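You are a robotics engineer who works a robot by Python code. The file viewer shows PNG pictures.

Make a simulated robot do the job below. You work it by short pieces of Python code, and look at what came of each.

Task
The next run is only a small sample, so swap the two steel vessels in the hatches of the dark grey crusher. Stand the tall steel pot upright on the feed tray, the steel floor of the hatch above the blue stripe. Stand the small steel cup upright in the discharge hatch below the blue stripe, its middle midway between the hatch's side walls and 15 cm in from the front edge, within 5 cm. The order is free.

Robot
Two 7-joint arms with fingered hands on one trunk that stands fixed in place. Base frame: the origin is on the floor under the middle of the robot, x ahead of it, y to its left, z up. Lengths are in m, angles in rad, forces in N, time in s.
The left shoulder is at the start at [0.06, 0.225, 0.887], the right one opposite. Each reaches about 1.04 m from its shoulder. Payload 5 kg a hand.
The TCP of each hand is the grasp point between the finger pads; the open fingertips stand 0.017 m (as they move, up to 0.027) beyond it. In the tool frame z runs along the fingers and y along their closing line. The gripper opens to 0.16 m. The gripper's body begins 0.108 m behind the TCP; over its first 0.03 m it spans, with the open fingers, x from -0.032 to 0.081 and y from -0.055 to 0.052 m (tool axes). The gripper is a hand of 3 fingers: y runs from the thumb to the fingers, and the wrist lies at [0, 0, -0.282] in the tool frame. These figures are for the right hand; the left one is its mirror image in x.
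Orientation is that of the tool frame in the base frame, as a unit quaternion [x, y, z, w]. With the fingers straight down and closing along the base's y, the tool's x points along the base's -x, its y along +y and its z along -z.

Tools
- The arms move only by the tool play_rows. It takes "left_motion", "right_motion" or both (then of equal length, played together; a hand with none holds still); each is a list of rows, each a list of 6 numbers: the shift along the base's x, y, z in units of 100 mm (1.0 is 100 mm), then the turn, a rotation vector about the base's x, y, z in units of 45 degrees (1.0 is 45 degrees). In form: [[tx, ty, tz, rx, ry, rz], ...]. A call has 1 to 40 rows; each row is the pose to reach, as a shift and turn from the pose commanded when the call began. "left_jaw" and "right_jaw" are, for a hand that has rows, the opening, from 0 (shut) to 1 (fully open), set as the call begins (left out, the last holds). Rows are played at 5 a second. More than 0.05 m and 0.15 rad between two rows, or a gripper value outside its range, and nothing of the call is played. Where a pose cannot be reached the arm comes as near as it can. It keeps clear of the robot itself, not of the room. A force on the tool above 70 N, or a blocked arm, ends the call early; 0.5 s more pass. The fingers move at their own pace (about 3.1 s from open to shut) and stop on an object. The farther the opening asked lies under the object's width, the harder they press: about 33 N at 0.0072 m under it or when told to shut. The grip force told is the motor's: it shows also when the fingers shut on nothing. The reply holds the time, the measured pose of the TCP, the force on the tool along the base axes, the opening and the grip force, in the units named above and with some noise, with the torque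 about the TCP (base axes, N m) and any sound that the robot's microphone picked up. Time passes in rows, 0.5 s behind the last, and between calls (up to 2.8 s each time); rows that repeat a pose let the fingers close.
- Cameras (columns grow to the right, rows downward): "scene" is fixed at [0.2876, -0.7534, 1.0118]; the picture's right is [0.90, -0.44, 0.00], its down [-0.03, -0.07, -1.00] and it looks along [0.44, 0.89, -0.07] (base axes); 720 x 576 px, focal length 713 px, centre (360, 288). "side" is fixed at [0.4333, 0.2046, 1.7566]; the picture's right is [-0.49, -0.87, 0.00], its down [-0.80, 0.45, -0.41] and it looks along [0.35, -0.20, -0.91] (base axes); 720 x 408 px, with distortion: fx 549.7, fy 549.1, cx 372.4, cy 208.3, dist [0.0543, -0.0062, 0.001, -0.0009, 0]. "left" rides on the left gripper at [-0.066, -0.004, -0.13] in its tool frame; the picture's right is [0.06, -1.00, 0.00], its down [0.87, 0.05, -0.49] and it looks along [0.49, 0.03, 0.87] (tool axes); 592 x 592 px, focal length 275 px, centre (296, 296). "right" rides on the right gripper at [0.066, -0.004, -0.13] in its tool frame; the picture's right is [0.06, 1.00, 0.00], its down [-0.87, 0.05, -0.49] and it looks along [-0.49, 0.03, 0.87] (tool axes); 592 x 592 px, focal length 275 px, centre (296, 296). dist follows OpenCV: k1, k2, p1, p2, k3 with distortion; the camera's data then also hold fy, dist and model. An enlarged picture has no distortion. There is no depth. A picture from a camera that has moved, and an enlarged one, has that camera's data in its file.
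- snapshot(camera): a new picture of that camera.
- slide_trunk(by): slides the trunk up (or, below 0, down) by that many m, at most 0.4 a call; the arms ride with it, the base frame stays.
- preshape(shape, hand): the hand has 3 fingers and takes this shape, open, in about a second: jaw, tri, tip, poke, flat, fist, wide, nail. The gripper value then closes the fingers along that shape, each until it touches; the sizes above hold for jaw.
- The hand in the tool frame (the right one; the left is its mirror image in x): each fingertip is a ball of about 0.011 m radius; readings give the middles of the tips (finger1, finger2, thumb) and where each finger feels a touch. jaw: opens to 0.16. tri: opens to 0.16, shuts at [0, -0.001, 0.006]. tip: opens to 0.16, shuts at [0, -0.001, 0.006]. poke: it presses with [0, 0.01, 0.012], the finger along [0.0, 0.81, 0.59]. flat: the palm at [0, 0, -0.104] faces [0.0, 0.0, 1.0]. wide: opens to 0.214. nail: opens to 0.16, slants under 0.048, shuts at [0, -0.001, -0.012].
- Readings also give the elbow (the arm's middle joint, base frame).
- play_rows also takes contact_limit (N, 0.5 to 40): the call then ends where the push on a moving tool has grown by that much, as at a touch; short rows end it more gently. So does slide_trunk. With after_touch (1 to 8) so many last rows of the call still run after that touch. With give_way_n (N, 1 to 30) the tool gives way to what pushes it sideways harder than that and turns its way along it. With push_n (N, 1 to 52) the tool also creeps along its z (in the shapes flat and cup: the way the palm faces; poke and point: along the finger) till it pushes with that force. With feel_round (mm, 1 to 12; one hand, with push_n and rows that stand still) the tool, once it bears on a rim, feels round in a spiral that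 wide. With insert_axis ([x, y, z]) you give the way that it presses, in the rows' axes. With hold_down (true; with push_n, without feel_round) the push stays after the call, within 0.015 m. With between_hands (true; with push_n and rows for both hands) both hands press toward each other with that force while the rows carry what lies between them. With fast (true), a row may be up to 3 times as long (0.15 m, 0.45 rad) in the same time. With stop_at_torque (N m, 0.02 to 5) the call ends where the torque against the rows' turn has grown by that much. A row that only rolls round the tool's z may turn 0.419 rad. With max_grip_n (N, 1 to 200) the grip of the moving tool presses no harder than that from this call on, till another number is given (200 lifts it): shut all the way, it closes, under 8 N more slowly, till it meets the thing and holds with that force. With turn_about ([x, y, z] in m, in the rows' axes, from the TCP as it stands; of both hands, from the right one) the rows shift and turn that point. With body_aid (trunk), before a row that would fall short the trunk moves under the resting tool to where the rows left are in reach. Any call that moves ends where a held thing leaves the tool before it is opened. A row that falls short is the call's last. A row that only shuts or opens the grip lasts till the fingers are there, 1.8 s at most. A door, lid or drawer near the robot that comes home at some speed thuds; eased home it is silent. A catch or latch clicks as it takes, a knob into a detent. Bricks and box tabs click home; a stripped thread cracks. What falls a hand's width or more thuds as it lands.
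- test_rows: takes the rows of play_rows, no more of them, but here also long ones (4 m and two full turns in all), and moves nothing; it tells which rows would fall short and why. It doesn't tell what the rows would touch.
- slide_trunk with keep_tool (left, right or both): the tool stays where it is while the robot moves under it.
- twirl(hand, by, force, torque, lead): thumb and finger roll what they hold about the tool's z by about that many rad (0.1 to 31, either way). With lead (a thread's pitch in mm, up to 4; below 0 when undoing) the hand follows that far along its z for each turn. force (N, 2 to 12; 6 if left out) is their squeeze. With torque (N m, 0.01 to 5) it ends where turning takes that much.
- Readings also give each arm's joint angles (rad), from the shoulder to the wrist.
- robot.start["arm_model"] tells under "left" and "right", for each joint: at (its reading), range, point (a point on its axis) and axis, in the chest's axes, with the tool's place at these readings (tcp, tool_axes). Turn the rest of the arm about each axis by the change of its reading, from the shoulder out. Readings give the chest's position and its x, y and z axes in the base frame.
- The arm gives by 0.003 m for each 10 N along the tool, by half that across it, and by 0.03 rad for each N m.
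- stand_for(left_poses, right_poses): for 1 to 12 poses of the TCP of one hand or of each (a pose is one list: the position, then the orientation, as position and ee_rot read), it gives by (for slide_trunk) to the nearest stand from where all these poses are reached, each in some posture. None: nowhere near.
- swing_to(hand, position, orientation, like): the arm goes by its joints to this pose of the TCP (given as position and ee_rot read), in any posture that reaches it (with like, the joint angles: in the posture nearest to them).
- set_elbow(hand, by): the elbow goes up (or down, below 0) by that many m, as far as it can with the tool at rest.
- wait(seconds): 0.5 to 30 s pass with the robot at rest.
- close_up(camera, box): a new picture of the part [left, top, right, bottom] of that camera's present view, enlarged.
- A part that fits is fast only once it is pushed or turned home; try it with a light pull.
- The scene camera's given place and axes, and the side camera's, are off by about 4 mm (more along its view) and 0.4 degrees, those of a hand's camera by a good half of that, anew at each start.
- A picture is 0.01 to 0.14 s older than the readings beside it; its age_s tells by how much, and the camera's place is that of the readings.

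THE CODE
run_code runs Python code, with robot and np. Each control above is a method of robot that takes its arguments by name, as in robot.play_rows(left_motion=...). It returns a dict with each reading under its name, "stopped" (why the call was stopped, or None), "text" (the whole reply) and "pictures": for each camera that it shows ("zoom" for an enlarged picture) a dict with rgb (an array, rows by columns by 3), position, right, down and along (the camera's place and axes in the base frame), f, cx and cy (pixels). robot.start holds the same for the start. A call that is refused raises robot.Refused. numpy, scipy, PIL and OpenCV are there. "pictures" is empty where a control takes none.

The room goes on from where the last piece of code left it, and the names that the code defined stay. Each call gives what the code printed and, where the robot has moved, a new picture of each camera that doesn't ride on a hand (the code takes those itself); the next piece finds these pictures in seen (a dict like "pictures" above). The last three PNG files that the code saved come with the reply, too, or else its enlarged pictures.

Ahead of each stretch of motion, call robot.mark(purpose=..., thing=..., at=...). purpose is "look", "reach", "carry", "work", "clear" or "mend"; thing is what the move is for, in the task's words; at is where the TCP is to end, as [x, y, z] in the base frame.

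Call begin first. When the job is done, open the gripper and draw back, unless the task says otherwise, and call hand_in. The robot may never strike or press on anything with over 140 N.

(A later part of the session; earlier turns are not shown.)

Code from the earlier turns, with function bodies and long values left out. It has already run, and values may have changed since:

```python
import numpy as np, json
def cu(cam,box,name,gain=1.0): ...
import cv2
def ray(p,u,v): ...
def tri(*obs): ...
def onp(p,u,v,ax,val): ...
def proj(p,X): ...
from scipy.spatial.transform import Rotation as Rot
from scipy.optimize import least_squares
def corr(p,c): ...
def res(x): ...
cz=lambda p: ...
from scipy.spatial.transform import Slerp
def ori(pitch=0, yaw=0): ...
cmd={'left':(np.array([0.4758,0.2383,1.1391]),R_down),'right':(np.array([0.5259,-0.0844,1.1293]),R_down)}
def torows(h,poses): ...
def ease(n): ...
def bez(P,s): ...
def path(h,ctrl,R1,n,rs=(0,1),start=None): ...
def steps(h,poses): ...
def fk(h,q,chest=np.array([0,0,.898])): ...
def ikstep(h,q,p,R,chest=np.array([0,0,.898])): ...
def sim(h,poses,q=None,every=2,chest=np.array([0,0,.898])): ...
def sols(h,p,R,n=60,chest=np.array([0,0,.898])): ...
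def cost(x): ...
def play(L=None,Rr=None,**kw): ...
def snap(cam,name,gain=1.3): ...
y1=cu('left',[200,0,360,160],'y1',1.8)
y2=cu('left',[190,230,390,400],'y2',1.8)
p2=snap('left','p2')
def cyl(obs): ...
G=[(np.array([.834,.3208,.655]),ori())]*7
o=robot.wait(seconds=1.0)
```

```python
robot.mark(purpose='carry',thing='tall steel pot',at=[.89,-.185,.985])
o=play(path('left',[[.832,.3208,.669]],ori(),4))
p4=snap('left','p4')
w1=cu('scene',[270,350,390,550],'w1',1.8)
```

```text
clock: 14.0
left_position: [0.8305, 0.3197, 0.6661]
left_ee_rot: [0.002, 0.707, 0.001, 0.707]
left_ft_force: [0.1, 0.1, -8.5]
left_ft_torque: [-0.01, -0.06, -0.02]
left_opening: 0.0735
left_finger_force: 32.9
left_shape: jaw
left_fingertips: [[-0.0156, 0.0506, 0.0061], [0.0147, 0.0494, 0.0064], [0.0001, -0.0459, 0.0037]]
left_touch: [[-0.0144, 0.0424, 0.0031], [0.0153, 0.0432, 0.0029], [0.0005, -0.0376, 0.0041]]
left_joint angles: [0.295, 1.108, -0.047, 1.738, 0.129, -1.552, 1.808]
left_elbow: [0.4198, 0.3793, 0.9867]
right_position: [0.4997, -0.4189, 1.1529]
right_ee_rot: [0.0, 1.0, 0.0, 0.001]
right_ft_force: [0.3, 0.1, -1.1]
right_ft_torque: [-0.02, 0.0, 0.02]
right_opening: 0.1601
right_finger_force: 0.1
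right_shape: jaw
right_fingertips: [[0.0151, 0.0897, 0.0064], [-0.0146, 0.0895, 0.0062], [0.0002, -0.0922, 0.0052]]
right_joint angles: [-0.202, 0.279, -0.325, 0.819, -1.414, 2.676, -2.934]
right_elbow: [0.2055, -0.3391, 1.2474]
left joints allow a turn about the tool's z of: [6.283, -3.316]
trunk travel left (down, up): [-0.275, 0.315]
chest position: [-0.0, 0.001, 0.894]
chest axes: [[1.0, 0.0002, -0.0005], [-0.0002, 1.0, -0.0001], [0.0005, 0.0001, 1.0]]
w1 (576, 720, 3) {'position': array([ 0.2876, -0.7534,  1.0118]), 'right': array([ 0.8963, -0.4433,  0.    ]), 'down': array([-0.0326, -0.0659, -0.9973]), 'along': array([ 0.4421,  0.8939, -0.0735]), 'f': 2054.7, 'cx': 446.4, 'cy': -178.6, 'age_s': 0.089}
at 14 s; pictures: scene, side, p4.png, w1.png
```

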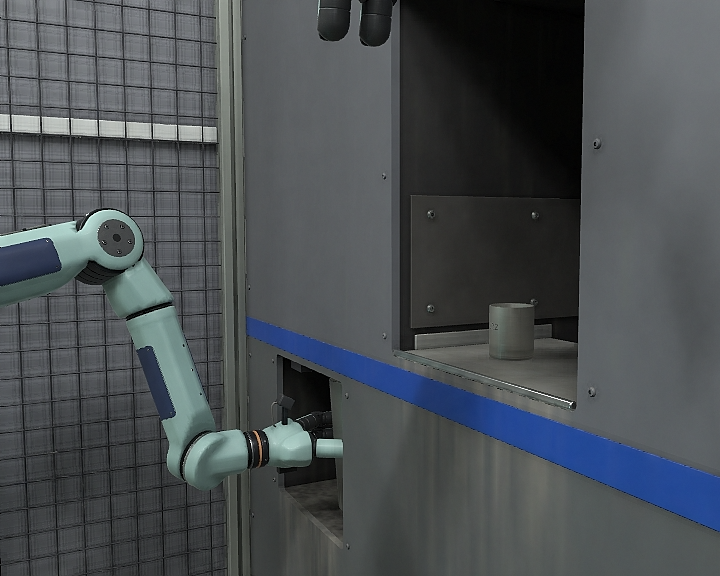

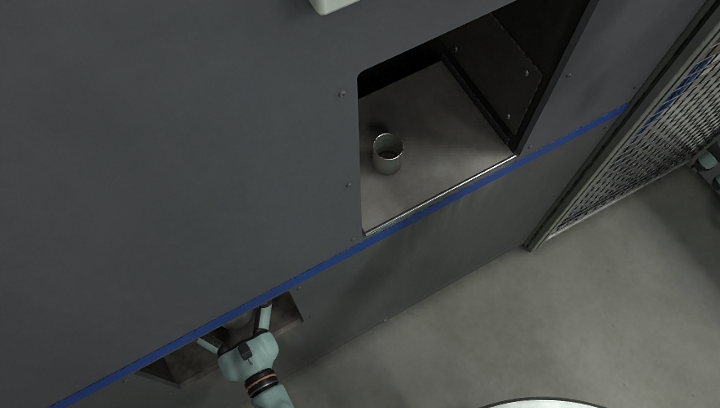

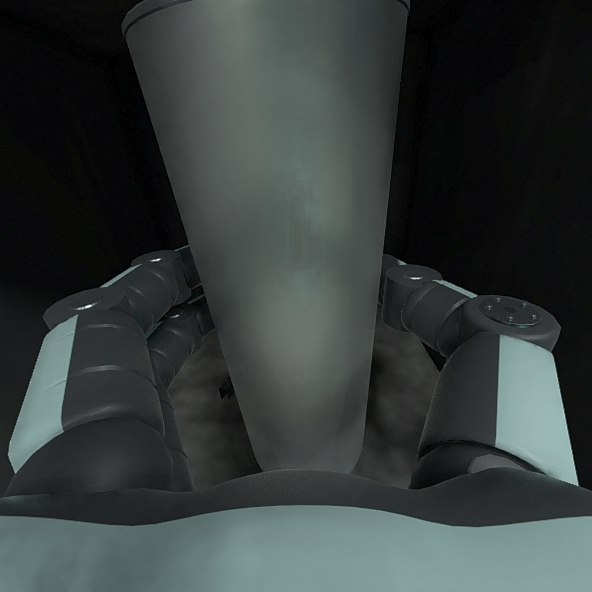

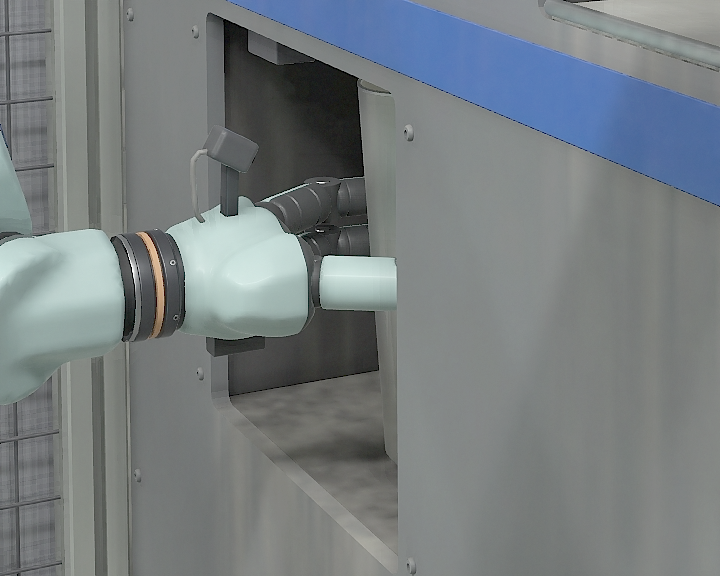

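```python
x=robot.snapshot(camera='left');print(x['text']);p5=x['pictures']['left']
w2=cu('scene',[320,480,360,530],'w2',1.8)
w3=cu('scene',[320,365,360,410],'w3',1.8)
w4=cu('left',[100,0,480,500],'w4',1.8)
```

```text
taken
w2 (576, 720, 3) {'position': array([ 0.2876, -0.7534,  1.0118]), 'right': array([ 0.8963, -0.4433,  0.    ]), 'down': array([-0.0326, -0.0659, -0.9973]), 'along': array([ 0.4421,  0.8939, -0.0735]), 'f': 8218.9, 'cx': 590.4, 'cy': -2211.8, 'age_s': 0.089}
w3 (576, 720, 3) {'position': array([ 0.2876, -0.7534,  1.0118]), 'right': array([ 0.8963, -0.4433,  0.    ]), 'down': array([-0.0326, -0.0659, -0.9973]), 'along': array([ 0.4421,  0.8939, -0.0735]), 'f': 9132.1, 'cx': 616.0, 'cy': -985.6, 'age_s': 0.089}
w4 (592, 592, 3) {'position': array([0.7022, 0.316 , 0.7309]), 'right': array([-6.000e-04, -9.979e-01, -6.430e-02]), 'down': array([-0.4917,  0.0562, -0.8689]), 'along': array([ 0.8707,  0.0311, -0.4908]), 'f': 325.5, 'cx': 303.1, 'cy': 350.5, 'age_s': 0.087}
at 14 s; pictures: w2.png, w3.png, w4.png
```

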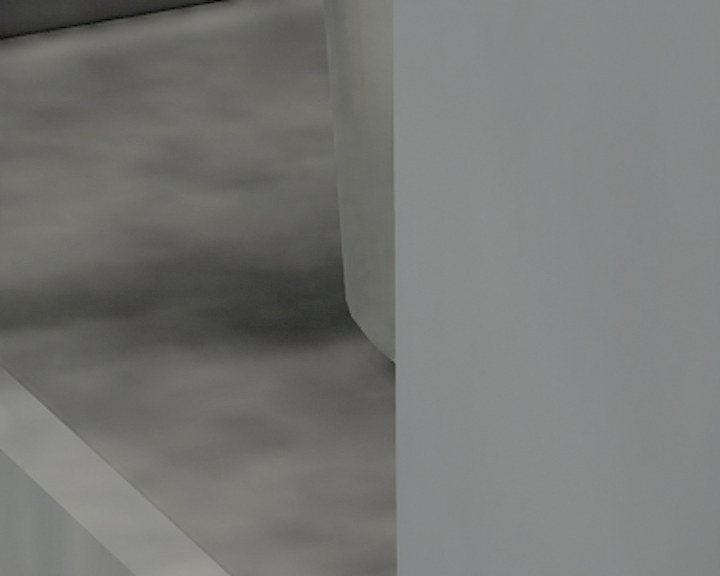

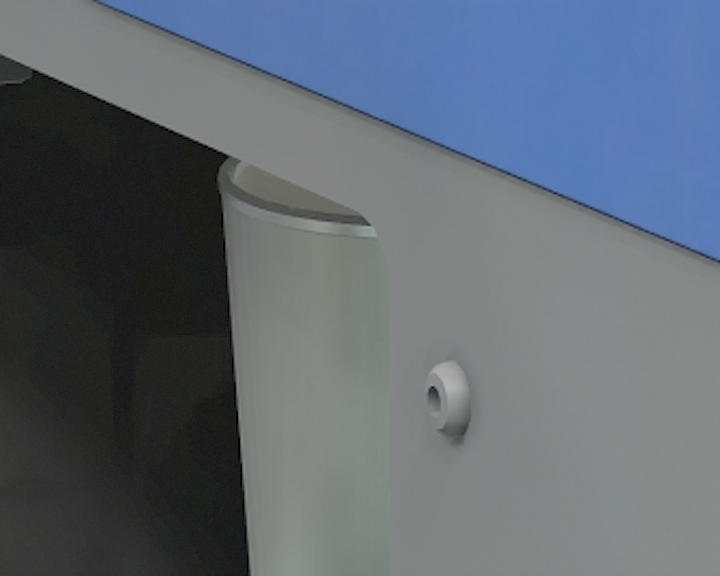

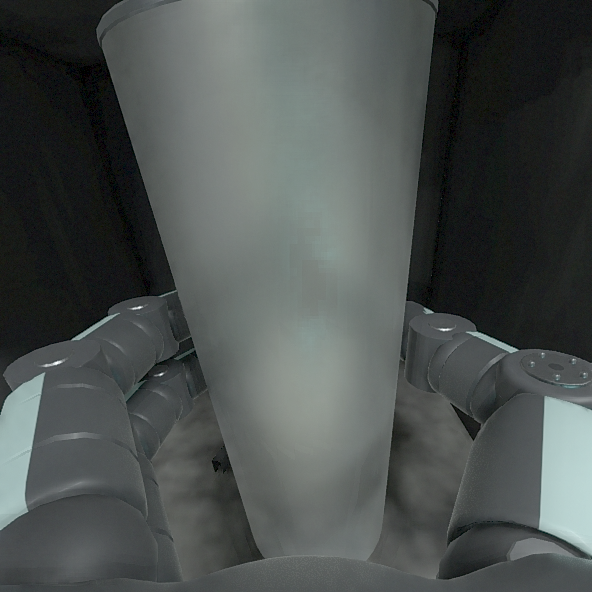

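```python
o=robot.wait(seconds=1.0);print(o['text'])
w2b=cu('scene',[320,480,360,530],'w2',1.8)
w3b=cu('scene',[320,365,360,410],'w3',1.8)
w4b=cu('left',[100,0,480,500],'w4',1.8)
```

```text
clock: 15.0
left_position: [0.831, 0.3193, 0.6661]
left_ee_rot: [0.001, 0.707, 0.0, 0.707]
left_ft_force: [-0.7, 0.6, -8.2]
left_mean force: [-0.16, 0.02, -8.56]
left_ft_torque: [-0.04, -0.05, -0.02]
left_opening: 0.0735
left_finger_force: 32.1
left_shape: jaw
left_fingertips: [[-0.0156, 0.0506, 0.0061], [0.0147, 0.0494, 0.0064], [0.0001, -0.0459, 0.0037]]
left_touch: [[-0.015, 0.0429, 0.003], [0.0156, 0.0427, 0.0032], [0.0001, -0.0388, 0.0046]]
left_joint angles: [0.295, 1.108, -0.045, 1.738, 0.129, -1.553, 1.808]
left_elbow: [0.4198, 0.3793, 0.9867]
right_position: [0.4998, -0.419, 1.1528]
right_ee_rot: [0.0, 1.0, 0.0, 0.001]
right_ft_force: [-1.1, 0.5, 0.2]
right_mean force: [-0.17, -0.28, 0.38]
right_ft_torque: [0.0, 0.0, -0.02]
right_opening: 0.1601
right_finger_force: 0.1
right_shape: jaw
right_fingertips: [[0.0151, 0.0897, 0.0064], [-0.0146, 0.0895, 0.0062], [0.0002, -0.0922, 0.0052]]
right_joint angles: [-0.202, 0.279, -0.325, 0.819, -1.414, 2.676, -2.934]
right_elbow: [0.2071, -0.3394, 1.2466]
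trunk travel left (down, up): [-0.275, 0.315]
chest position: [0.0002, 0.0011, 0.894]
chest axes: [[1.0, -0.0001, -0.0007], [0.0001, 1.0, -0.0002], [0.0007, 0.0002, 1.0]]
w2 (576, 720, 3) {'position': array([ 0.2876, -0.7534,  1.0118]), 'right': array([ 0.8963, -0.4433,  0.    ]), 'down': array([-0.0326, -0.0659, -0.9973]), 'along': array([ 0.4421,  0.8939, -0.0735]), 'f': 8218.9, 'cx': 590.4, 'cy': -2211.8, 'age_s': 0.09}
w3 (576, 720, 3) {'position': array([ 0.2876, -0.7534,  1.0118]), 'right': array([ 0.8963, -0.4433,  0.    ]), 'down': array([-0.0326, -0.0659, -0.9973]), 'along': array([ 0.4421,  0.8939, -0.0735]), 'f': 9132.1, 'cx': 616.0, 'cy': -985.6, 'age_s': 0.09}
w4 (592, 592, 3) {'position': array([0.7026, 0.3158, 0.7308]), 'right': array([-0.0011, -0.9979, -0.0643]), 'down': array([-0.4907,  0.0565, -0.8694]), 'along': array([ 0.8713,  0.0306, -0.4898]), 'f': 325.5, 'cx': 303.1, 'cy': 350.5, 'age_s': 0.087}
at 15 s; pictures: scene, side, w2.png, w3.png, w4.png
```

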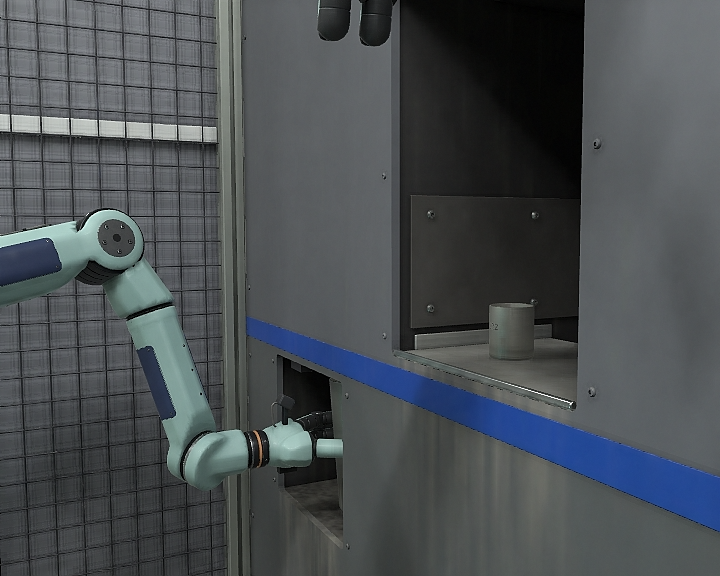

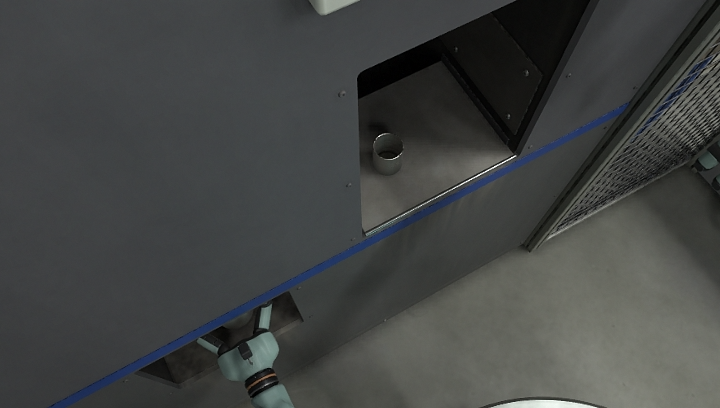

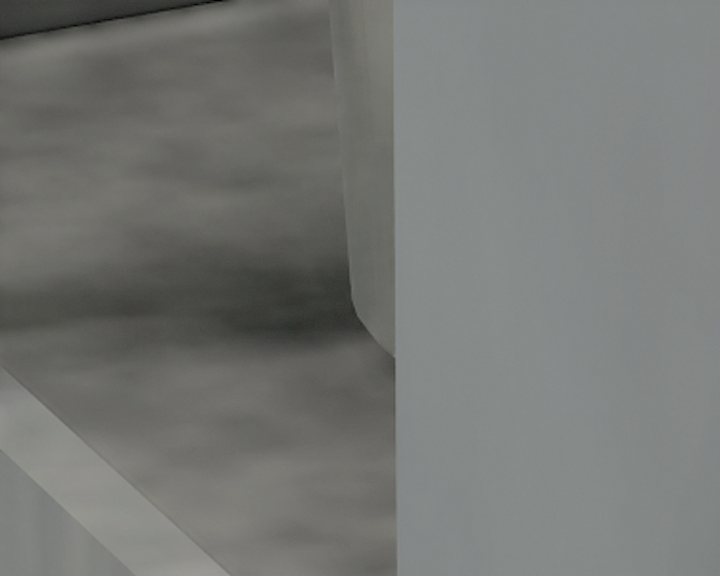

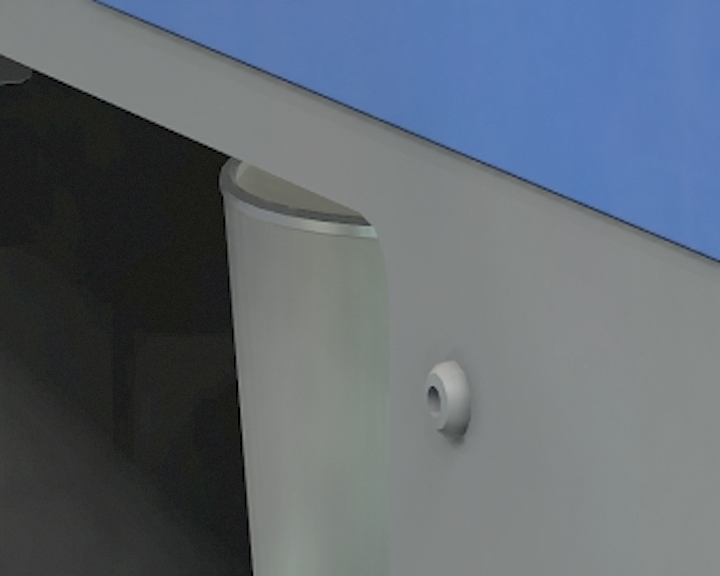

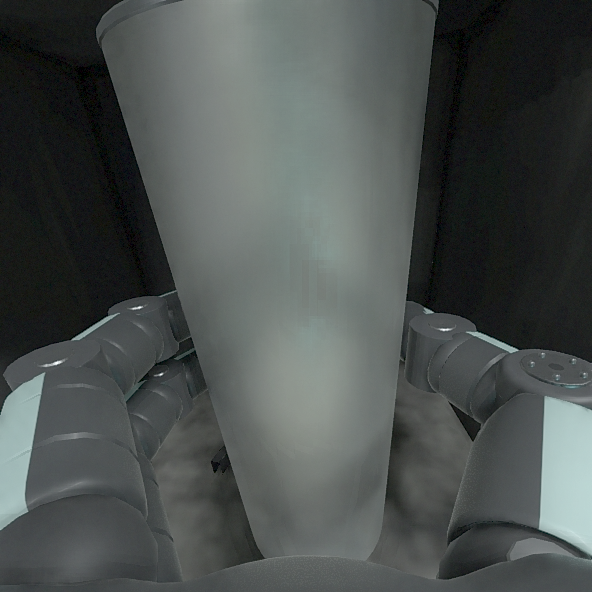

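```python
def edges(p,rows,guess_l,guess_r,w=8):
    g=cv2.GaussianBlur(p['rgb'].astype(float).mean(2),(0,0),1.0);gx=np.gradient(np.log(g+5),axis=1);out=[]
    for v in rows:
        for s,gs in((1,guess_l),(-1,guess_r)):
            if gs is None: continue
            u0=int(round(np.interp(v,*gs)));seg=np.abs(gx[v-1:v+2,u0-w:u0+w+1].mean(0));k=seg.argmax()
            kk=np.clip(k,1,len(seg)-2);dd=.5*(seg[kk-1]-seg[kk+1])/(seg[kk-1]-2*seg[kk]+seg[kk+1]-1e-9)
            out.append((p,u0-w+kk+dd+.5,v+.5,s))
    return out
def axis(obs,z0,r=None,x0=(.83,.32)):
    def r_(a):
        c=np.array([a[0],a[1],z0]);ax=np.array([a[2],a[3],1]);out=[]
        for p,u,v,s in obs:
            o_,d=ray(p,u,v);nrm=np.cross(ax,d);nrm/=np.linalg.norm(nrm)
            out.append((o_-c)@nrm-s*(r or a[4]))
        return np.array(out)
    f=least_squares(r_,[x0[0],x0[1],0,0,.041],loss='soft_l1',f_scale=.0005)
    return f.x[:2].round(4),np.degrees(f.x[2:4]).round(2),f.x[4].round(4),np.abs(f.fun).max().round(4)
e2=edges(p2,range(50,240,15),([42,280],[152,210]),([25,280],[398,376]))
print('before',axis(e2,.653,.0415))
e4=edges(w4b,list(range(60,280,15))+[440,480],([50,290,480],[103,177,237]),([30,290,480],[435,408,387]))
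print('now',axis(e4,.666,.0415))
```

```text
before (array([0.8299, 0.3215]), array([0.72, 0.12]), np.float64(0.041), np.float64(0.0002))
now (array([0.8251, 0.3213]), array([-3.94,  0.8 ]), np.float64(0.041), np.float64(0.0001))
at 15 s; pictures: none, as the robot has not moved
```

```python
def rounded(pts,rad,m=200):
    pts=[np.array(p,float) for p in pts];out=[pts[0]]
    for i in range(1,len(pts)-1):
        a,b,c=pts[i-1:i+2];r=rad[i-1]
        u=(a-b)/np.linalg.norm(a-b);v=(c-b)/np.linalg.norm(c-b)
        out+= [bez([b+u*r,b,b+v*r],s) for s in np.linspace(0,1,30)]
    out.append(pts[-1]);out=np.array(out)
    L=np.r_[0,np.cumsum(np.linalg.norm(np.diff(out,axis=0),axis=1))]
    return out,L
def timed(out,L,vmax,acc=.18):
    s=np.linspace(0,L[-1],600);ds=s[1];v=np.array([vmax(x) for x in s],float);v[0]=v[-1]=0
    for i in range(1,len(s)):v[i]=min(v[i],np.sqrt(v[i-1]**2+2*acc*ds))
    for i in range(len(s)-2,-1,-1):v[i]=min(v[i],np.sqrt(v[i+1]**2+2*acc*ds))
    t=np.r_[0,np.cumsum(2*ds/(v[1:]+v[:-1]))];n=int(np.ceil(t[-1]*5))
    ss=np.interp(np.arange(1,n+1)/n*t[-1],t,s)
    return ss,[np.array([np.interp(x,L,out[:,k]) for k in range(3)]) for x in ss]
def sm(x): x=np.clip(x,0,1);return x*x*(3-2*x)
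def lerpR(R0,R1,k): return Slerp([0,1],Rot.concatenate([R0,R1]))(float(k))
Rup=Rot.from_euler('x',.7,degrees=True)*ori(4.6,0)
Rpot=Rot.from_euler('z',-6,degrees=True)*Rup
out,L=rounded([cmd['left'][0],[.81,.3208,.673],[.645,.3208,.673],[.65,-.15,1.011],[.68,-.156,1.011]],[.01,.04,.025])
ss,PP=timed(out,L,lambda s:.085 if s<.2 else .19)
Cc=[(p,lerpR(lerpR(ori(),Rup,sm(s/.06)),Rpot,sm((s-.45)/.3))) for s,p in zip(ss,PP)]
print(len(Cc),steps('left',Cc))
qn=np.array(o['left_joint angles']);sim('left',Cc,q=qn,every=3)
print(robot.test_rows(left_motion=torows('left',Cc))['text'])
```

```text
32 (np.float64(0.03738717647281864), 0.030373527191865094)
3 [0.802 0.321 0.673] [ 0.3   1.04 -0.05  1.86  0.14 -1.57  1.79] 0.0 elb [0.41 0.39 1.02] wr [0.52 0.32 0.68]
6 [0.752 0.321 0.673] [ 0.33  0.98 -0.05  2.03  0.17 -1.65  1.79] 0.0 elb [0.4  0.4  1.03] wr [0.47 0.32 0.7 ]
9 [0.702 0.321 0.673] [ 0.39  0.96 -0.03  2.17  0.19 -1.8   1.8 ] 0.0 elb [0.38 0.42 1.04] wr [0.42 0.32 0.7 ]
12 [0.654 0.312 0.679] [ 0.44  0.94  0.    2.31  0.22 -1.95  1.8 ] 0.0 elb [0.37 0.43 1.04] wr [0.37 0.31 0.7 ]
15 [0.646 0.263 0.715] [ 0.38  0.9   0.11  2.41  0.38 -2.    1.74] 0.0 elb [0.37 0.42 1.06] wr [0.36 0.26 0.74]
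18 [0.647 0.175 0.778] [ 0.23  0.83  0.3   2.48  0.69 -2.02  1.66] 0.0 elb [0.38 0.37 1.1 ] wr [0.37 0.17 0.8 ]
21 [0.648 0.084 0.843] [ 0.04  0.78  0.47  2.43  0.99 -1.97  1.56] 0.0 elb [0.37 0.31 1.14] wr [0.37 0.08 0.87]
24 [ 0.648 -0.007  0.908] [-0.12  0.74  0.59  2.3   1.15 -1.85  1.37] 0.0 elb [0.35 0.27 1.17] wr [0.37 0.   0.93]
27 [ 0.649 -0.098  0.974] [-0.25  0.74  0.68  2.11  1.24 -1.74  1.15] 0.0 elb [0.34 0.23 1.18] wr [ 0.37 -0.07  1.  ]
30 [ 0.667 -0.153  1.011] [-0.33  0.8   0.71  1.92  1.27 -1.68  0.99] 0.0 elb [0.34 0.2  1.18] wr [ 0.39 -0.12  1.03]
every row is in reach
left fingertips at the last pose, as now bent (base frame): [[0.692, -0.107, 1.023], [0.69, -0.107, 0.993], [0.679, -0.202, 1.007]]
at 15 s; pictures: scene, side
```

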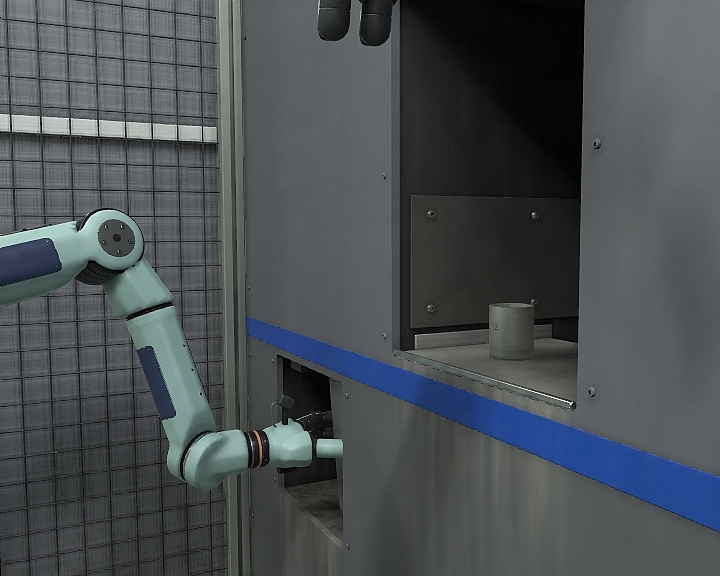

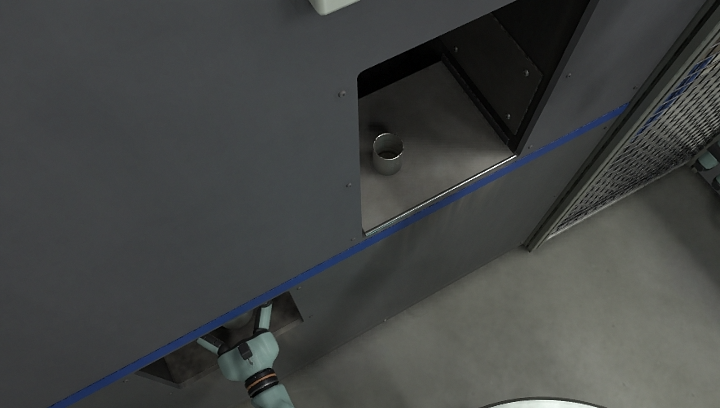

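```python
robot.mark(purpose='carry',thing='tall steel pot',at=[.90,-.179,.986])
o=play(Cc)
p6=snap('left','p6')
p6r=snap('right','p6r')
```

```text
clock: 21.8
left_position: [0.6817, -0.1551, 1.0078]
left_ee_rot: [0.044, 0.733, -0.031, 0.679]
left_ft_force: [-0.3, 0.5, -7.5]
left_ft_torque: [-0.08, -0.09, -0.02]
left_opening: 0.0732
left_finger_force: 33.8
left_shape: jaw
left_fingertips: [[-0.0142, 0.0489, 0.0055], [0.0147, 0.0494, 0.0064], [0.0001, -0.0459, 0.0037]]
left_touch: [[-0.0152, 0.0423, 0.0037], [0.0144, 0.0427, 0.0037], [0.0004, -0.0374, 0.0028]]
left_joint angles: [-0.337, 0.81, 0.677, 1.883, 1.239, -1.635, 0.969]
left_elbow: [0.3467, 0.1929, 1.1674]
right_position: [0.4998, -0.4192, 1.1527]
right_ee_rot: [0.0, 1.0, 0.001, 0.001]
right_ft_force: [0.3, 0.2, 0.1]
right_ft_torque: [-0.01, -0.02, 0.01]
right_opening: 0.1601
right_finger_force: 0.1
right_shape: jaw
right_fingertips: [[0.0151, 0.0897, 0.0064], [-0.0146, 0.0895, 0.0062], [0.0002, -0.0922, 0.0052]]
right_joint angles: [-0.208, 0.284, -0.333, 0.801, -1.435, 2.704, -2.964]
right_elbow: [0.2087, -0.3395, 1.2427]
left joints allow a turn about the tool's z of: [4.014, -3.142]
trunk travel left (down, up): [-0.275, 0.315]
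chest position: [-0.0006, -0.001, 0.892]
chest axes: [[1.0, 0.0, -0.0005], [0.0, 1.0, 0.0002], [0.0005, -0.0002, 1.0]]
at 22 s; pictures: scene, side, p6.png, p6r.png
```

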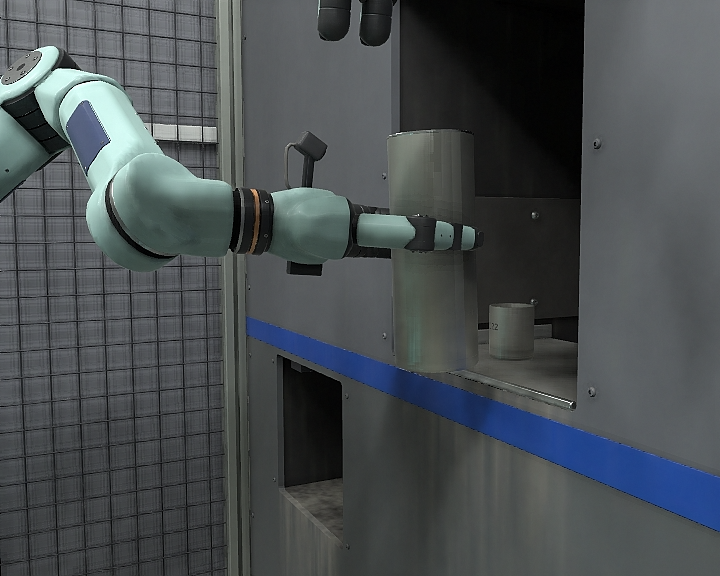

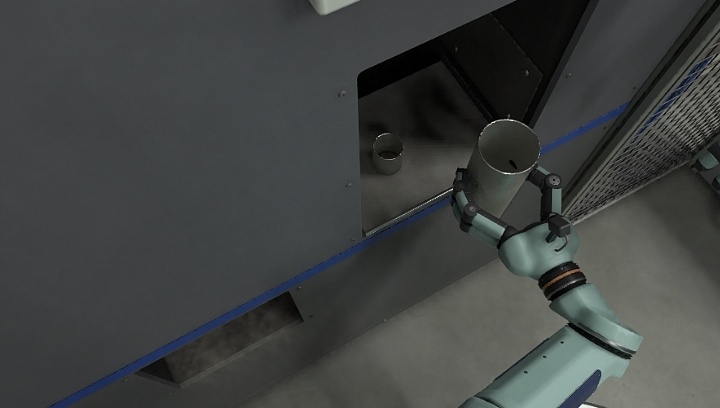

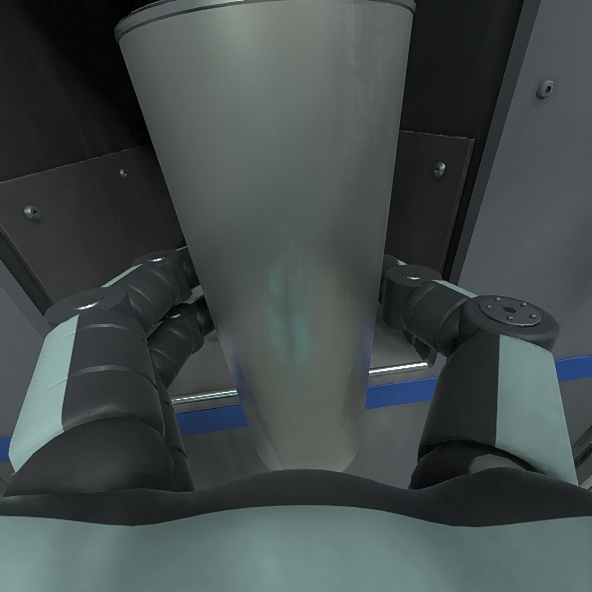

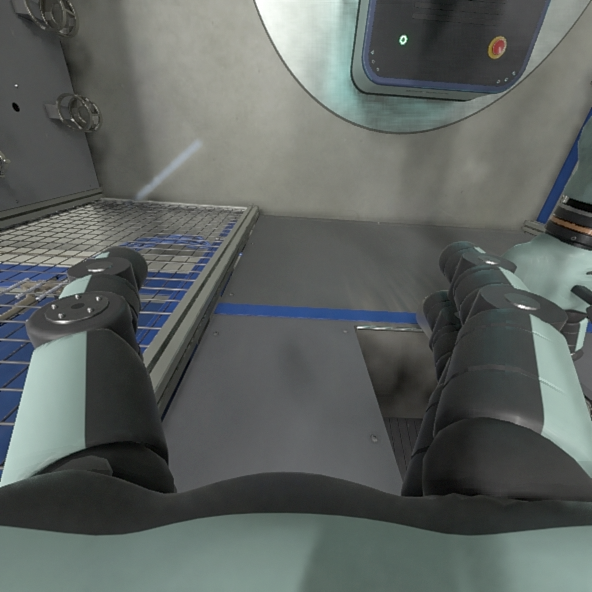

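```python
v1=cu('scene',[340,110,540,390],'v1',1.5);v1['cam']='scene'
v2=cu('side',[430,100,610,290],'v2',1.7);v2['cam']='side'
e6=edges(p6,list(range(60,230,15)),([45,290],[120,200]),([20,290],[413,380]))
print('hand cam',axis(e6,1.008,.0415,x0=(.68,-.155)))
```

```text
v1 (576, 720, 3) {'position': array([ 0.2876, -0.7534,  1.0118]), 'right': array([ 0.8963, -0.4433,  0.    ]), 'down': array([-0.0326, -0.0659, -0.9973]), 'along': array([ 0.4421,  0.8939, -0.0735]), 'f': 1467.7, 'cx': 195.4, 'cy': 366.2, 'age_s': 0.096}
v2 (411, 720, 3) {'position': array([0.4333, 0.2046, 1.7566]), 'right': array([-0.4926, -0.8703,  0.    ]), 'down': array([-0.7953,  0.4501, -0.4061]), 'along': array([ 0.3534, -0.2   , -0.9138]), 'f': 1191.6, 'cx': 42.3, 'cy': 234.5, 'age_s': 0.088}
hand cam (array([ 0.6751, -0.1539]), array([-2.28,  0.32]), np.float64(0.041), np.float64(0.0001))
at 22 s; pictures: v1.png, v2.png
```

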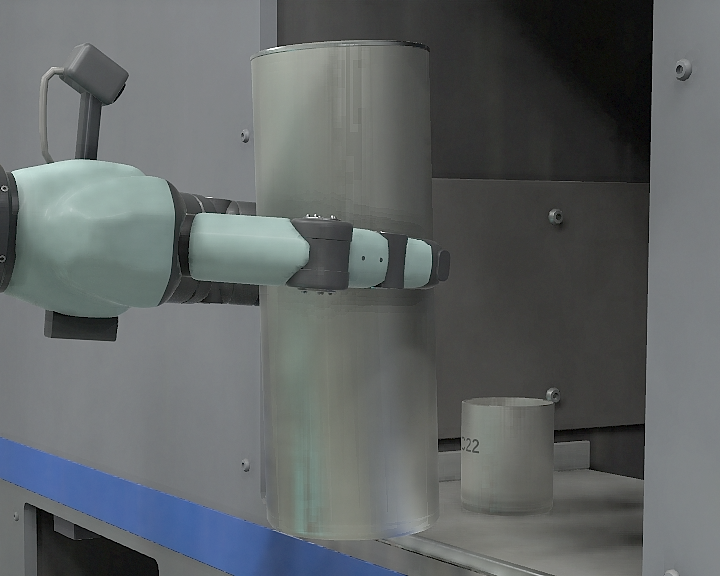

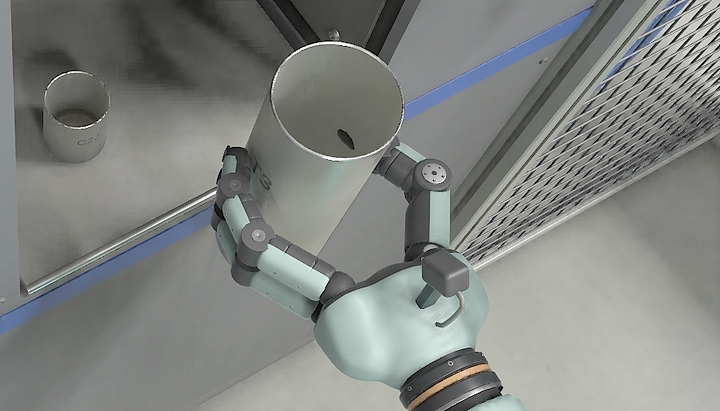

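```python
cv1=cz(v1)
es=edges(cv1,list(range(70,190,15))+list(range(320,390,15))+[470,490,505],([60,520],[252,266]),([50,520],[430,438]),w=5)
cv2_=cz(v2)
print('scene only',axis(es,1.008,.0415,x0=(.68,-.155)))
top=tri((cv1,341,52),(cv2_,337,100));print('top centre',top)
print('rim',[onp(cv2_,u,v,2,top[0][2]) for u,v in((271,97),(404,105),(336,42),(338,160))])
o_,d=ray(cv1,352,540);c=np.array([.681,-.154]);t=(np.linalg.norm(c-o_[:2])-.0415)/np.linalg.norm(d[:2]);print('base near edge',o_+t*d)
Rl=Rot.from_quat(o['left_ee_rot']);P0=np.array(o['left_position'])
kn=tri((cv1,320,216),(cv2_,433,173));print('thumb knuckle',kn,Rl.inv().apply(kn[0]-P0))
for u,v in((451,178),(232,275),(212,225)): print(Rl.inv().apply(onp(cv2_,u,v,2,1.02)-P0).round(3))
print('box',Rl.inv().apply(onp(cv1,116,341,1,-.16)-P0).round(3),Rl.inv().apply(onp(cv1,50,338,1,-.155)-P0).round(3))
print('rod right end from hand',onp(p6,428,366,0,.735),'bolt',onp(p6,548,89,0,.73), 'wall edge',onp(p6,536,0,0,.731),onp(p6,457,280,0,.731))
```

```text
scene only (array([ 0.6674, -0.1608]), array([-3.25, -1.65]), np.float64(0.041), np.float64(0.0042))
top centre (array([ 0.669 , -0.1529,  1.1073]), [0.0005, 0.0005])
rim [array([ 0.6905, -0.1175,  1.1073]), array([ 0.6452, -0.1871,  1.1073]), array([ 0.704 , -0.1766,  1.1073]), array([ 0.6335, -0.1285,  1.1073])]
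base near edge [ 0.65521567 -0.18676697  0.87896169]
thumb knuckle (array([ 0.6179, -0.2197,  1.0277]), [0.0003, 0.0003]) [-0.01648781 -0.0707347  -0.05800314]
[-0.009 -0.085 -0.063]
[-0.006  0.087 -0.068]
[-0.009  0.083 -0.03 ]
box [ 0.044 -0.02  -0.129] [ 0.045 -0.018 -0.159]
rod right end from hand [ 0.735  -0.2845  0.8603] bolt [ 0.73   -0.3064  1.0824] wall edge [ 0.731  -0.2851  1.118 ] [ 0.731  -0.2859  0.9632]
at 22 s; pictures: none, as the robot has not moved
```

```python
Rpot2=Rot.from_euler('x',.4,degrees=True)*Rot.from_euler('y',3.6,degrees=True)*Rpot
out,L=rounded([cmd['left'][0],[.74,-.165,1.015],[.885,-.179,1.012],[.90,-.180,1.002]],[.02,.012])
ss,PP=timed(out,L,lambda s:.11,acc=.12)
D=[(p,lerpR(Rpot,Rpot2,sm(s/.12))) for s,p in zip(ss,PP)]
print(len(D),steps('left',D))
t=robot.test_rows(left_motion=torows('left',D))['text'];print(t)
if 'short' not in t:
    o=play(D)
    p7=snap('left','p7')
    v3=cu('scene',[440,140,640,420],'v3',1.5);v3['cam']='scene'
    v4=cu('side',[360,30,560,220],'v4',1.7);v4['cam']='side'
```

```text
15 (np.float64(0.021648423431461672), 0.016566119323276125)
every row is in reach
left fingertips at the last pose, as now bent (base frame): [[0.913, -0.132, 1.014], [0.909, -0.131, 0.984], [0.899, -0.226, 0.998]]
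clock: 25.4
left_position: [0.9011, -0.1812, 0.9988]
left_ee_rot: [0.044, 0.753, -0.03, 0.655]
left_ft_force: [0.0, 0.3, -8.4]
left_ft_torque: [-0.02, -0.05, -0.01]
left_opening: 0.0727
left_finger_force: 33.3
left_shape: jaw
left_fingertips: [[-0.0142, 0.0489, 0.0055], [0.0147, 0.0494, 0.0064], [0.0001, -0.0459, 0.0037]]
left_touch: [[-0.0149, 0.0425, 0.0031], [0.015, 0.0435, 0.0037], [0.0004, -0.0381, 0.0024]]
left_joint angles: [-0.337, 1.148, 0.634, 1.054, 1.052, -1.045, 0.361]
left_elbow: [0.4113, 0.1305, 1.0657]
right_position: [0.5013, -0.4197, 1.1539]
right_ee_rot: [0.0, 1.0, 0.001, 0.001]
right_ft_force: [-0.6, -0.4, 0.8]
right_ft_torque: [0.01, -0.01, -0.03]
right_opening: 0.1601
right_finger_force: 0.1
right_shape: jaw
right_fingertips: [[0.0151, 0.0897, 0.0064], [-0.0146, 0.0895, 0.0062], [0.0002, -0.0922, 0.0052]]
right_joint angles: [-0.206, 0.284, -0.332, 0.805, -1.431, 2.698, -2.958]
right_elbow: [0.206, -0.3377, 1.2445]
left joints allow a turn about the tool's z of: [3.491, -3.665]
trunk travel left (down, up): [-0.275, 0.315]
chest position: [-0.0004, -0.001, 0.8924]
chest axes: [[1.0, 0.0, -0.0007], [0.0, 1.0, 0.0003], [0.0007, -0.0003, 1.0]]
v3 (576, 720, 3) {'position': array([ 0.2876, -0.7534,  1.0118]), 'right': array([ 0.8963, -0.4433,  0.    ]), 'down': array([-0.0326, -0.0659, -0.9973]), 'along': array([ 0.4421,  0.8939, -0.0735]), 'f': 1467.7, 'cx': -10.3, 'cy': 304.5, 'age_s': 0.082}
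v4 (411, 720, 3) {'position': array([0.4333, 0.2046, 1.7566]), 'right': array([-0.4926, -0.8703,  0.    ]), 'down': array([-0.7953,  0.4501, -0.4061]), 'along': array([ 0.3534, -0.2   , -0.9138]), 'f': 1194.2, 'cx': 170.7, 'cy': 385.9, 'age_s': 0.074}
at 25 s; pictures: scene, side, p7.png, v3.png, v4.png
```

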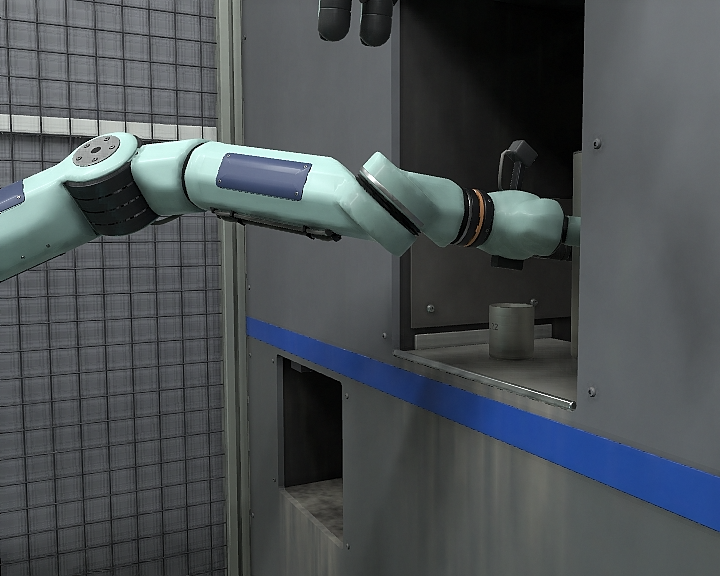

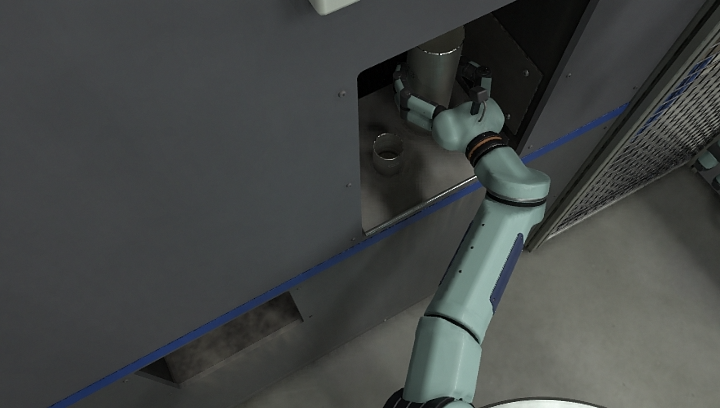

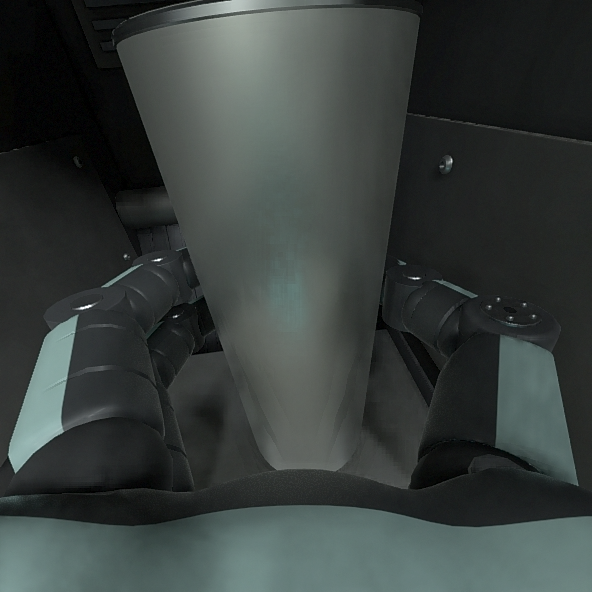

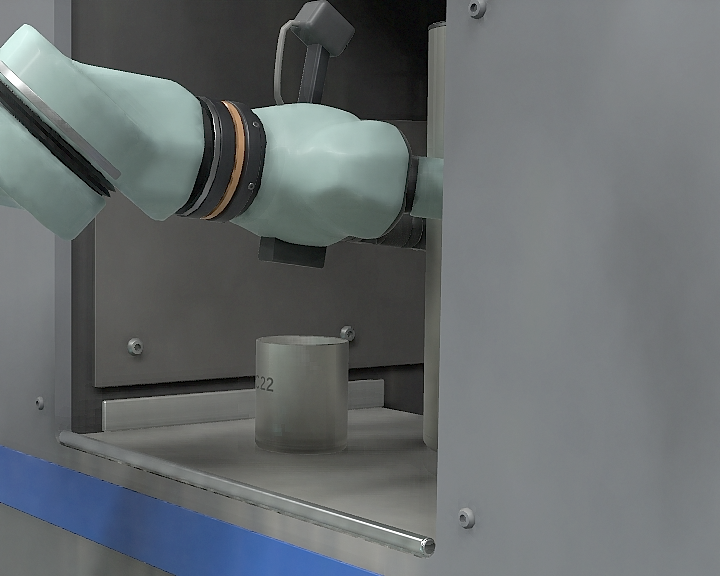

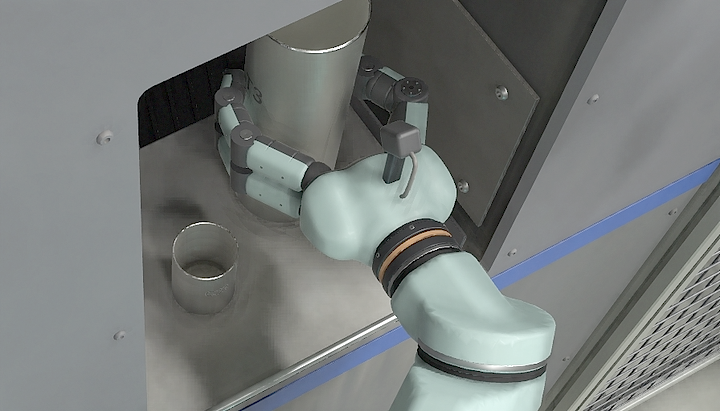

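```python
e7=edges(p7,list(range(65,230,15)),([50,290],[118,200]),([20,290],[421,380]))
print('hand cam',axis(e7,.999,.0415,x0=(.9,-.18)))
cv3=cz(v3)
a=onp(cv3,428,28,1,-.15);b=onp(cv3,423,442,1,-.15);print(a,b,np.degrees((a[0]-b[0])*.7/(a[2]-b[2])))
```

```text
hand cam (array([ 0.893 , -0.1776]), array([ 0.26, -0.14]), np.float64(0.041), np.float64(0.0019))
[ 0.8554 -0.15    1.0984] [ 0.8572 -0.15    0.8742] -0.322001258637289
at 25 s; pictures: none, as the robot has not moved
```

```python
p0=cmd['left'][0]
E=[(p0+[0,0,-dz],Rpot2) for dz in np.r_[.003,.006,np.arange(.0075,.0181,.0015)]]
o=play(E,contact_limit=6)
p8=snap('left','p8')
v3=cu('scene',[440,140,640,420],'v3',1.5);v3['cam']='scene'
```

```text
clock: 27.7
left_position: [0.8999, -0.1799, 0.9917]
left_ee_rot: [0.046, 0.754, -0.031, 0.655]
left_ft_force: [0.3, 0.6, -7.4]
left_ft_torque: [-0.06, -0.06, 0.0]
left_opening: 0.0727
left_finger_force: 33.0
left_shape: jaw
left_fingertips: [[-0.0142, 0.0489, 0.0055], [0.0147, 0.0494, 0.0064], [0.0001, -0.0459, 0.0037]]
left_touch: [[-0.0151, 0.0424, 0.0024], [0.015, 0.0425, 0.0029], [-0.0003, -0.0385, 0.0038]]
left_joint angles: [-0.325, 1.157, 0.651, 1.07, 1.035, -1.059, 0.377]
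left_elbow: [0.4124, 0.1358, 1.0616]
right_position: [0.4994, -0.4191, 1.1564]
right_ee_rot: [0.0, 1.0, 0.001, 0.001]
right_ft_force: [-0.4, 0.6, -0.6]
right_ft_torque: [-0.01, 0.01, 0.0]
right_opening: 0.1601
right_finger_force: 0.0
right_shape: jaw
right_fingertips: [[0.0151, 0.0897, 0.0064], [-0.0146, 0.0895, 0.0062], [0.0002, -0.0922, 0.0052]]
right_joint angles: [-0.213, 0.29, -0.344, 0.784, -1.457, 2.735, -2.997]
right_elbow: [0.208, -0.3332, 1.2432]
left joints allow a turn about the tool's z of: [3.491, -3.665]
trunk travel left (down, up): [-0.275, 0.315]
chest position: [-0.0004, -0.001, 0.8917]
chest axes: [[1.0, 0.0, -0.0007], [0.0, 1.0, 0.0003], [0.0007, -0.0003, 1.0]]
stopped in row 9 (left hand): the force on the tool changed by as much as was asked; the commanded pose now lies on the row's line, as far along as the tool got
v3 (576, 720, 3) {'position': array([ 0.2876, -0.7534,  1.0118]), 'right': array([ 0.8963, -0.4433,  0.    ]), 'down': array([-0.0326, -0.0659, -0.9973]), 'along': array([ 0.4421,  0.8939, -0.0735]), 'f': 1467.7, 'cx': -10.3, 'cy': 304.5, 'age_s': 0.084}
at 28 s; pictures: scene, side, p8.png, v3.png
```

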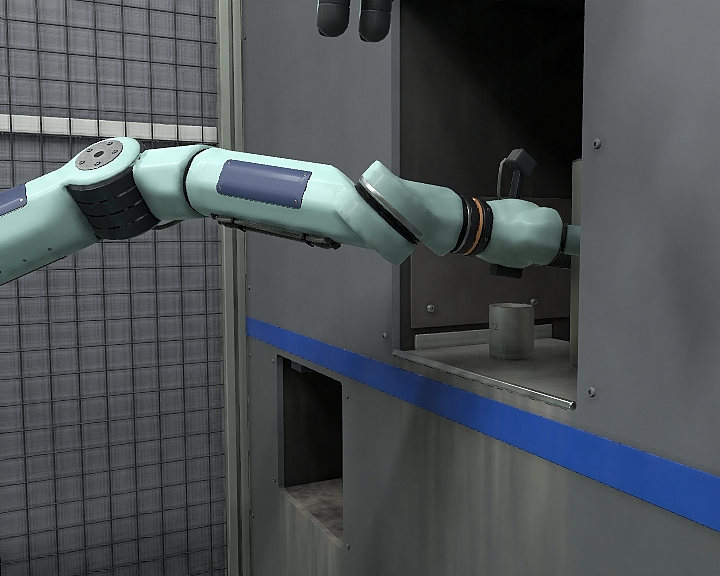

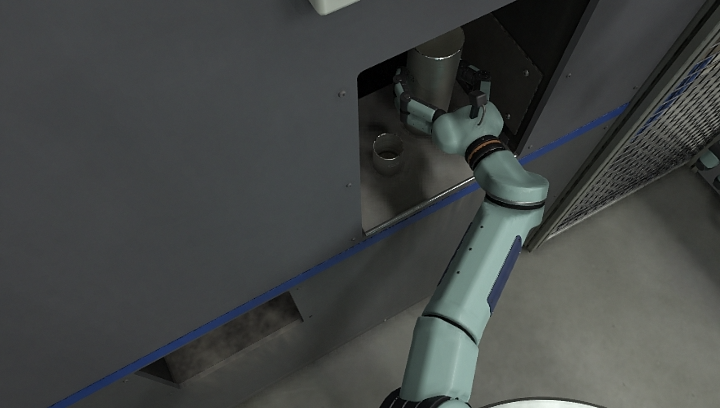

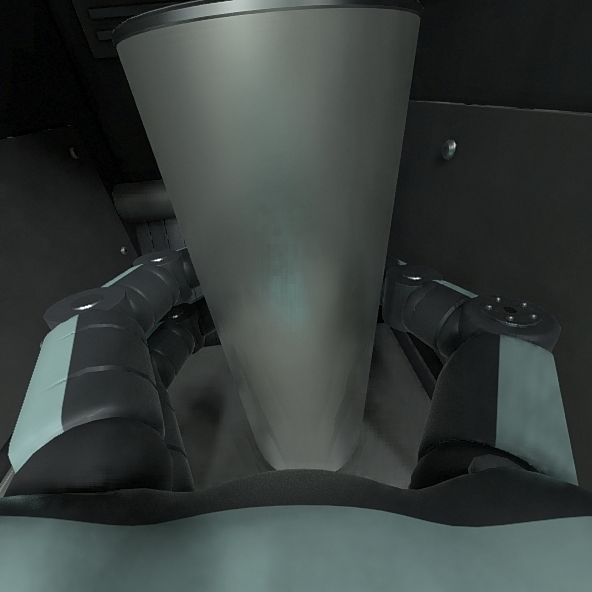

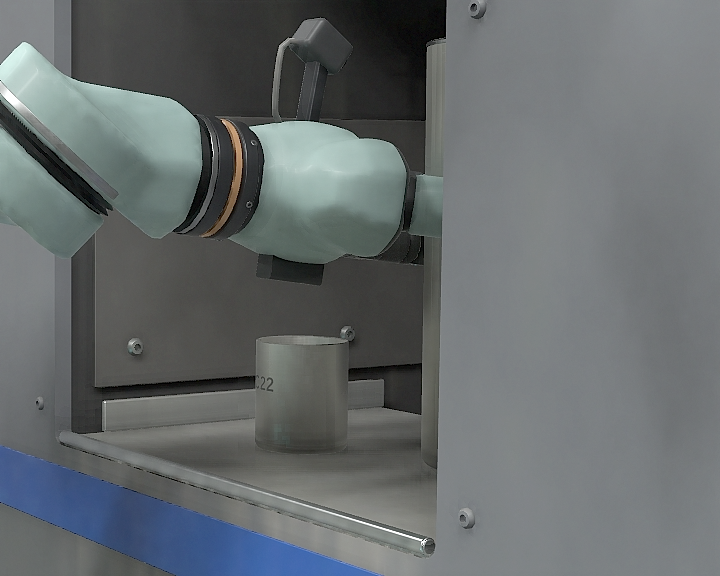

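```python
cmd['left']=(np.array([.90,-.180,.992]),Rpot2)
p0=cmd['left'][0]
o=play([(p0+[0,0,-dz],Rpot2) for dz in (.001,.002)])
```

```text
clock: 28.4
left_position: [0.8995, -0.1793, 0.9901]
left_ee_rot: [0.045, 0.754, -0.031, 0.654]
left_ft_force: [0.3, 0.0, -8.4]
left_ft_torque: [-0.03, -0.07, -0.02]
left_opening: 0.0727
left_finger_force: 32.7
left_shape: jaw
left_fingertips: [[-0.0142, 0.0489, 0.0055], [0.0147, 0.0494, 0.0064], [0.0001, -0.0459, 0.0037]]
left_touch: [[-0.0145, 0.0418, 0.0028], [0.015, 0.0427, 0.0038], [-0.0008, -0.0384, 0.0032]]
left_joint angles: [-0.323, 1.157, 0.649, 1.073, 1.03, -1.061, 0.384]
left_elbow: [0.4124, 0.1358, 1.0616]
right_position: [0.4995, -0.4191, 1.1562]
right_ee_rot: [0.0, 1.0, 0.001, 0.0]
right_ft_force: [-0.3, 0.2, 0.1]
right_ft_torque: [-0.02, -0.01, -0.03]
right_opening: 0.1601
right_finger_force: 0.1
right_shape: jaw
right_fingertips: [[0.0151, 0.0897, 0.0064], [-0.0146, 0.0895, 0.0062], [0.0002, -0.0922, 0.0052]]
right_joint angles: [-0.213, 0.291, -0.344, 0.785, -1.457, 2.735, -2.997]
right_elbow: [0.208, -0.3332, 1.2432]
left joints allow a turn about the tool's z of: [3.491, -3.665]
trunk travel left (down, up): [-0.275, 0.315]
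chest position: [-0.0004, -0.001, 0.8918]
chest axes: [[1.0, 0.0001, -0.0008], [-0.0001, 1.0, 0.0002], [0.0008, -0.0002, 1.0]]
at 28 s; pictures: scene, side
```

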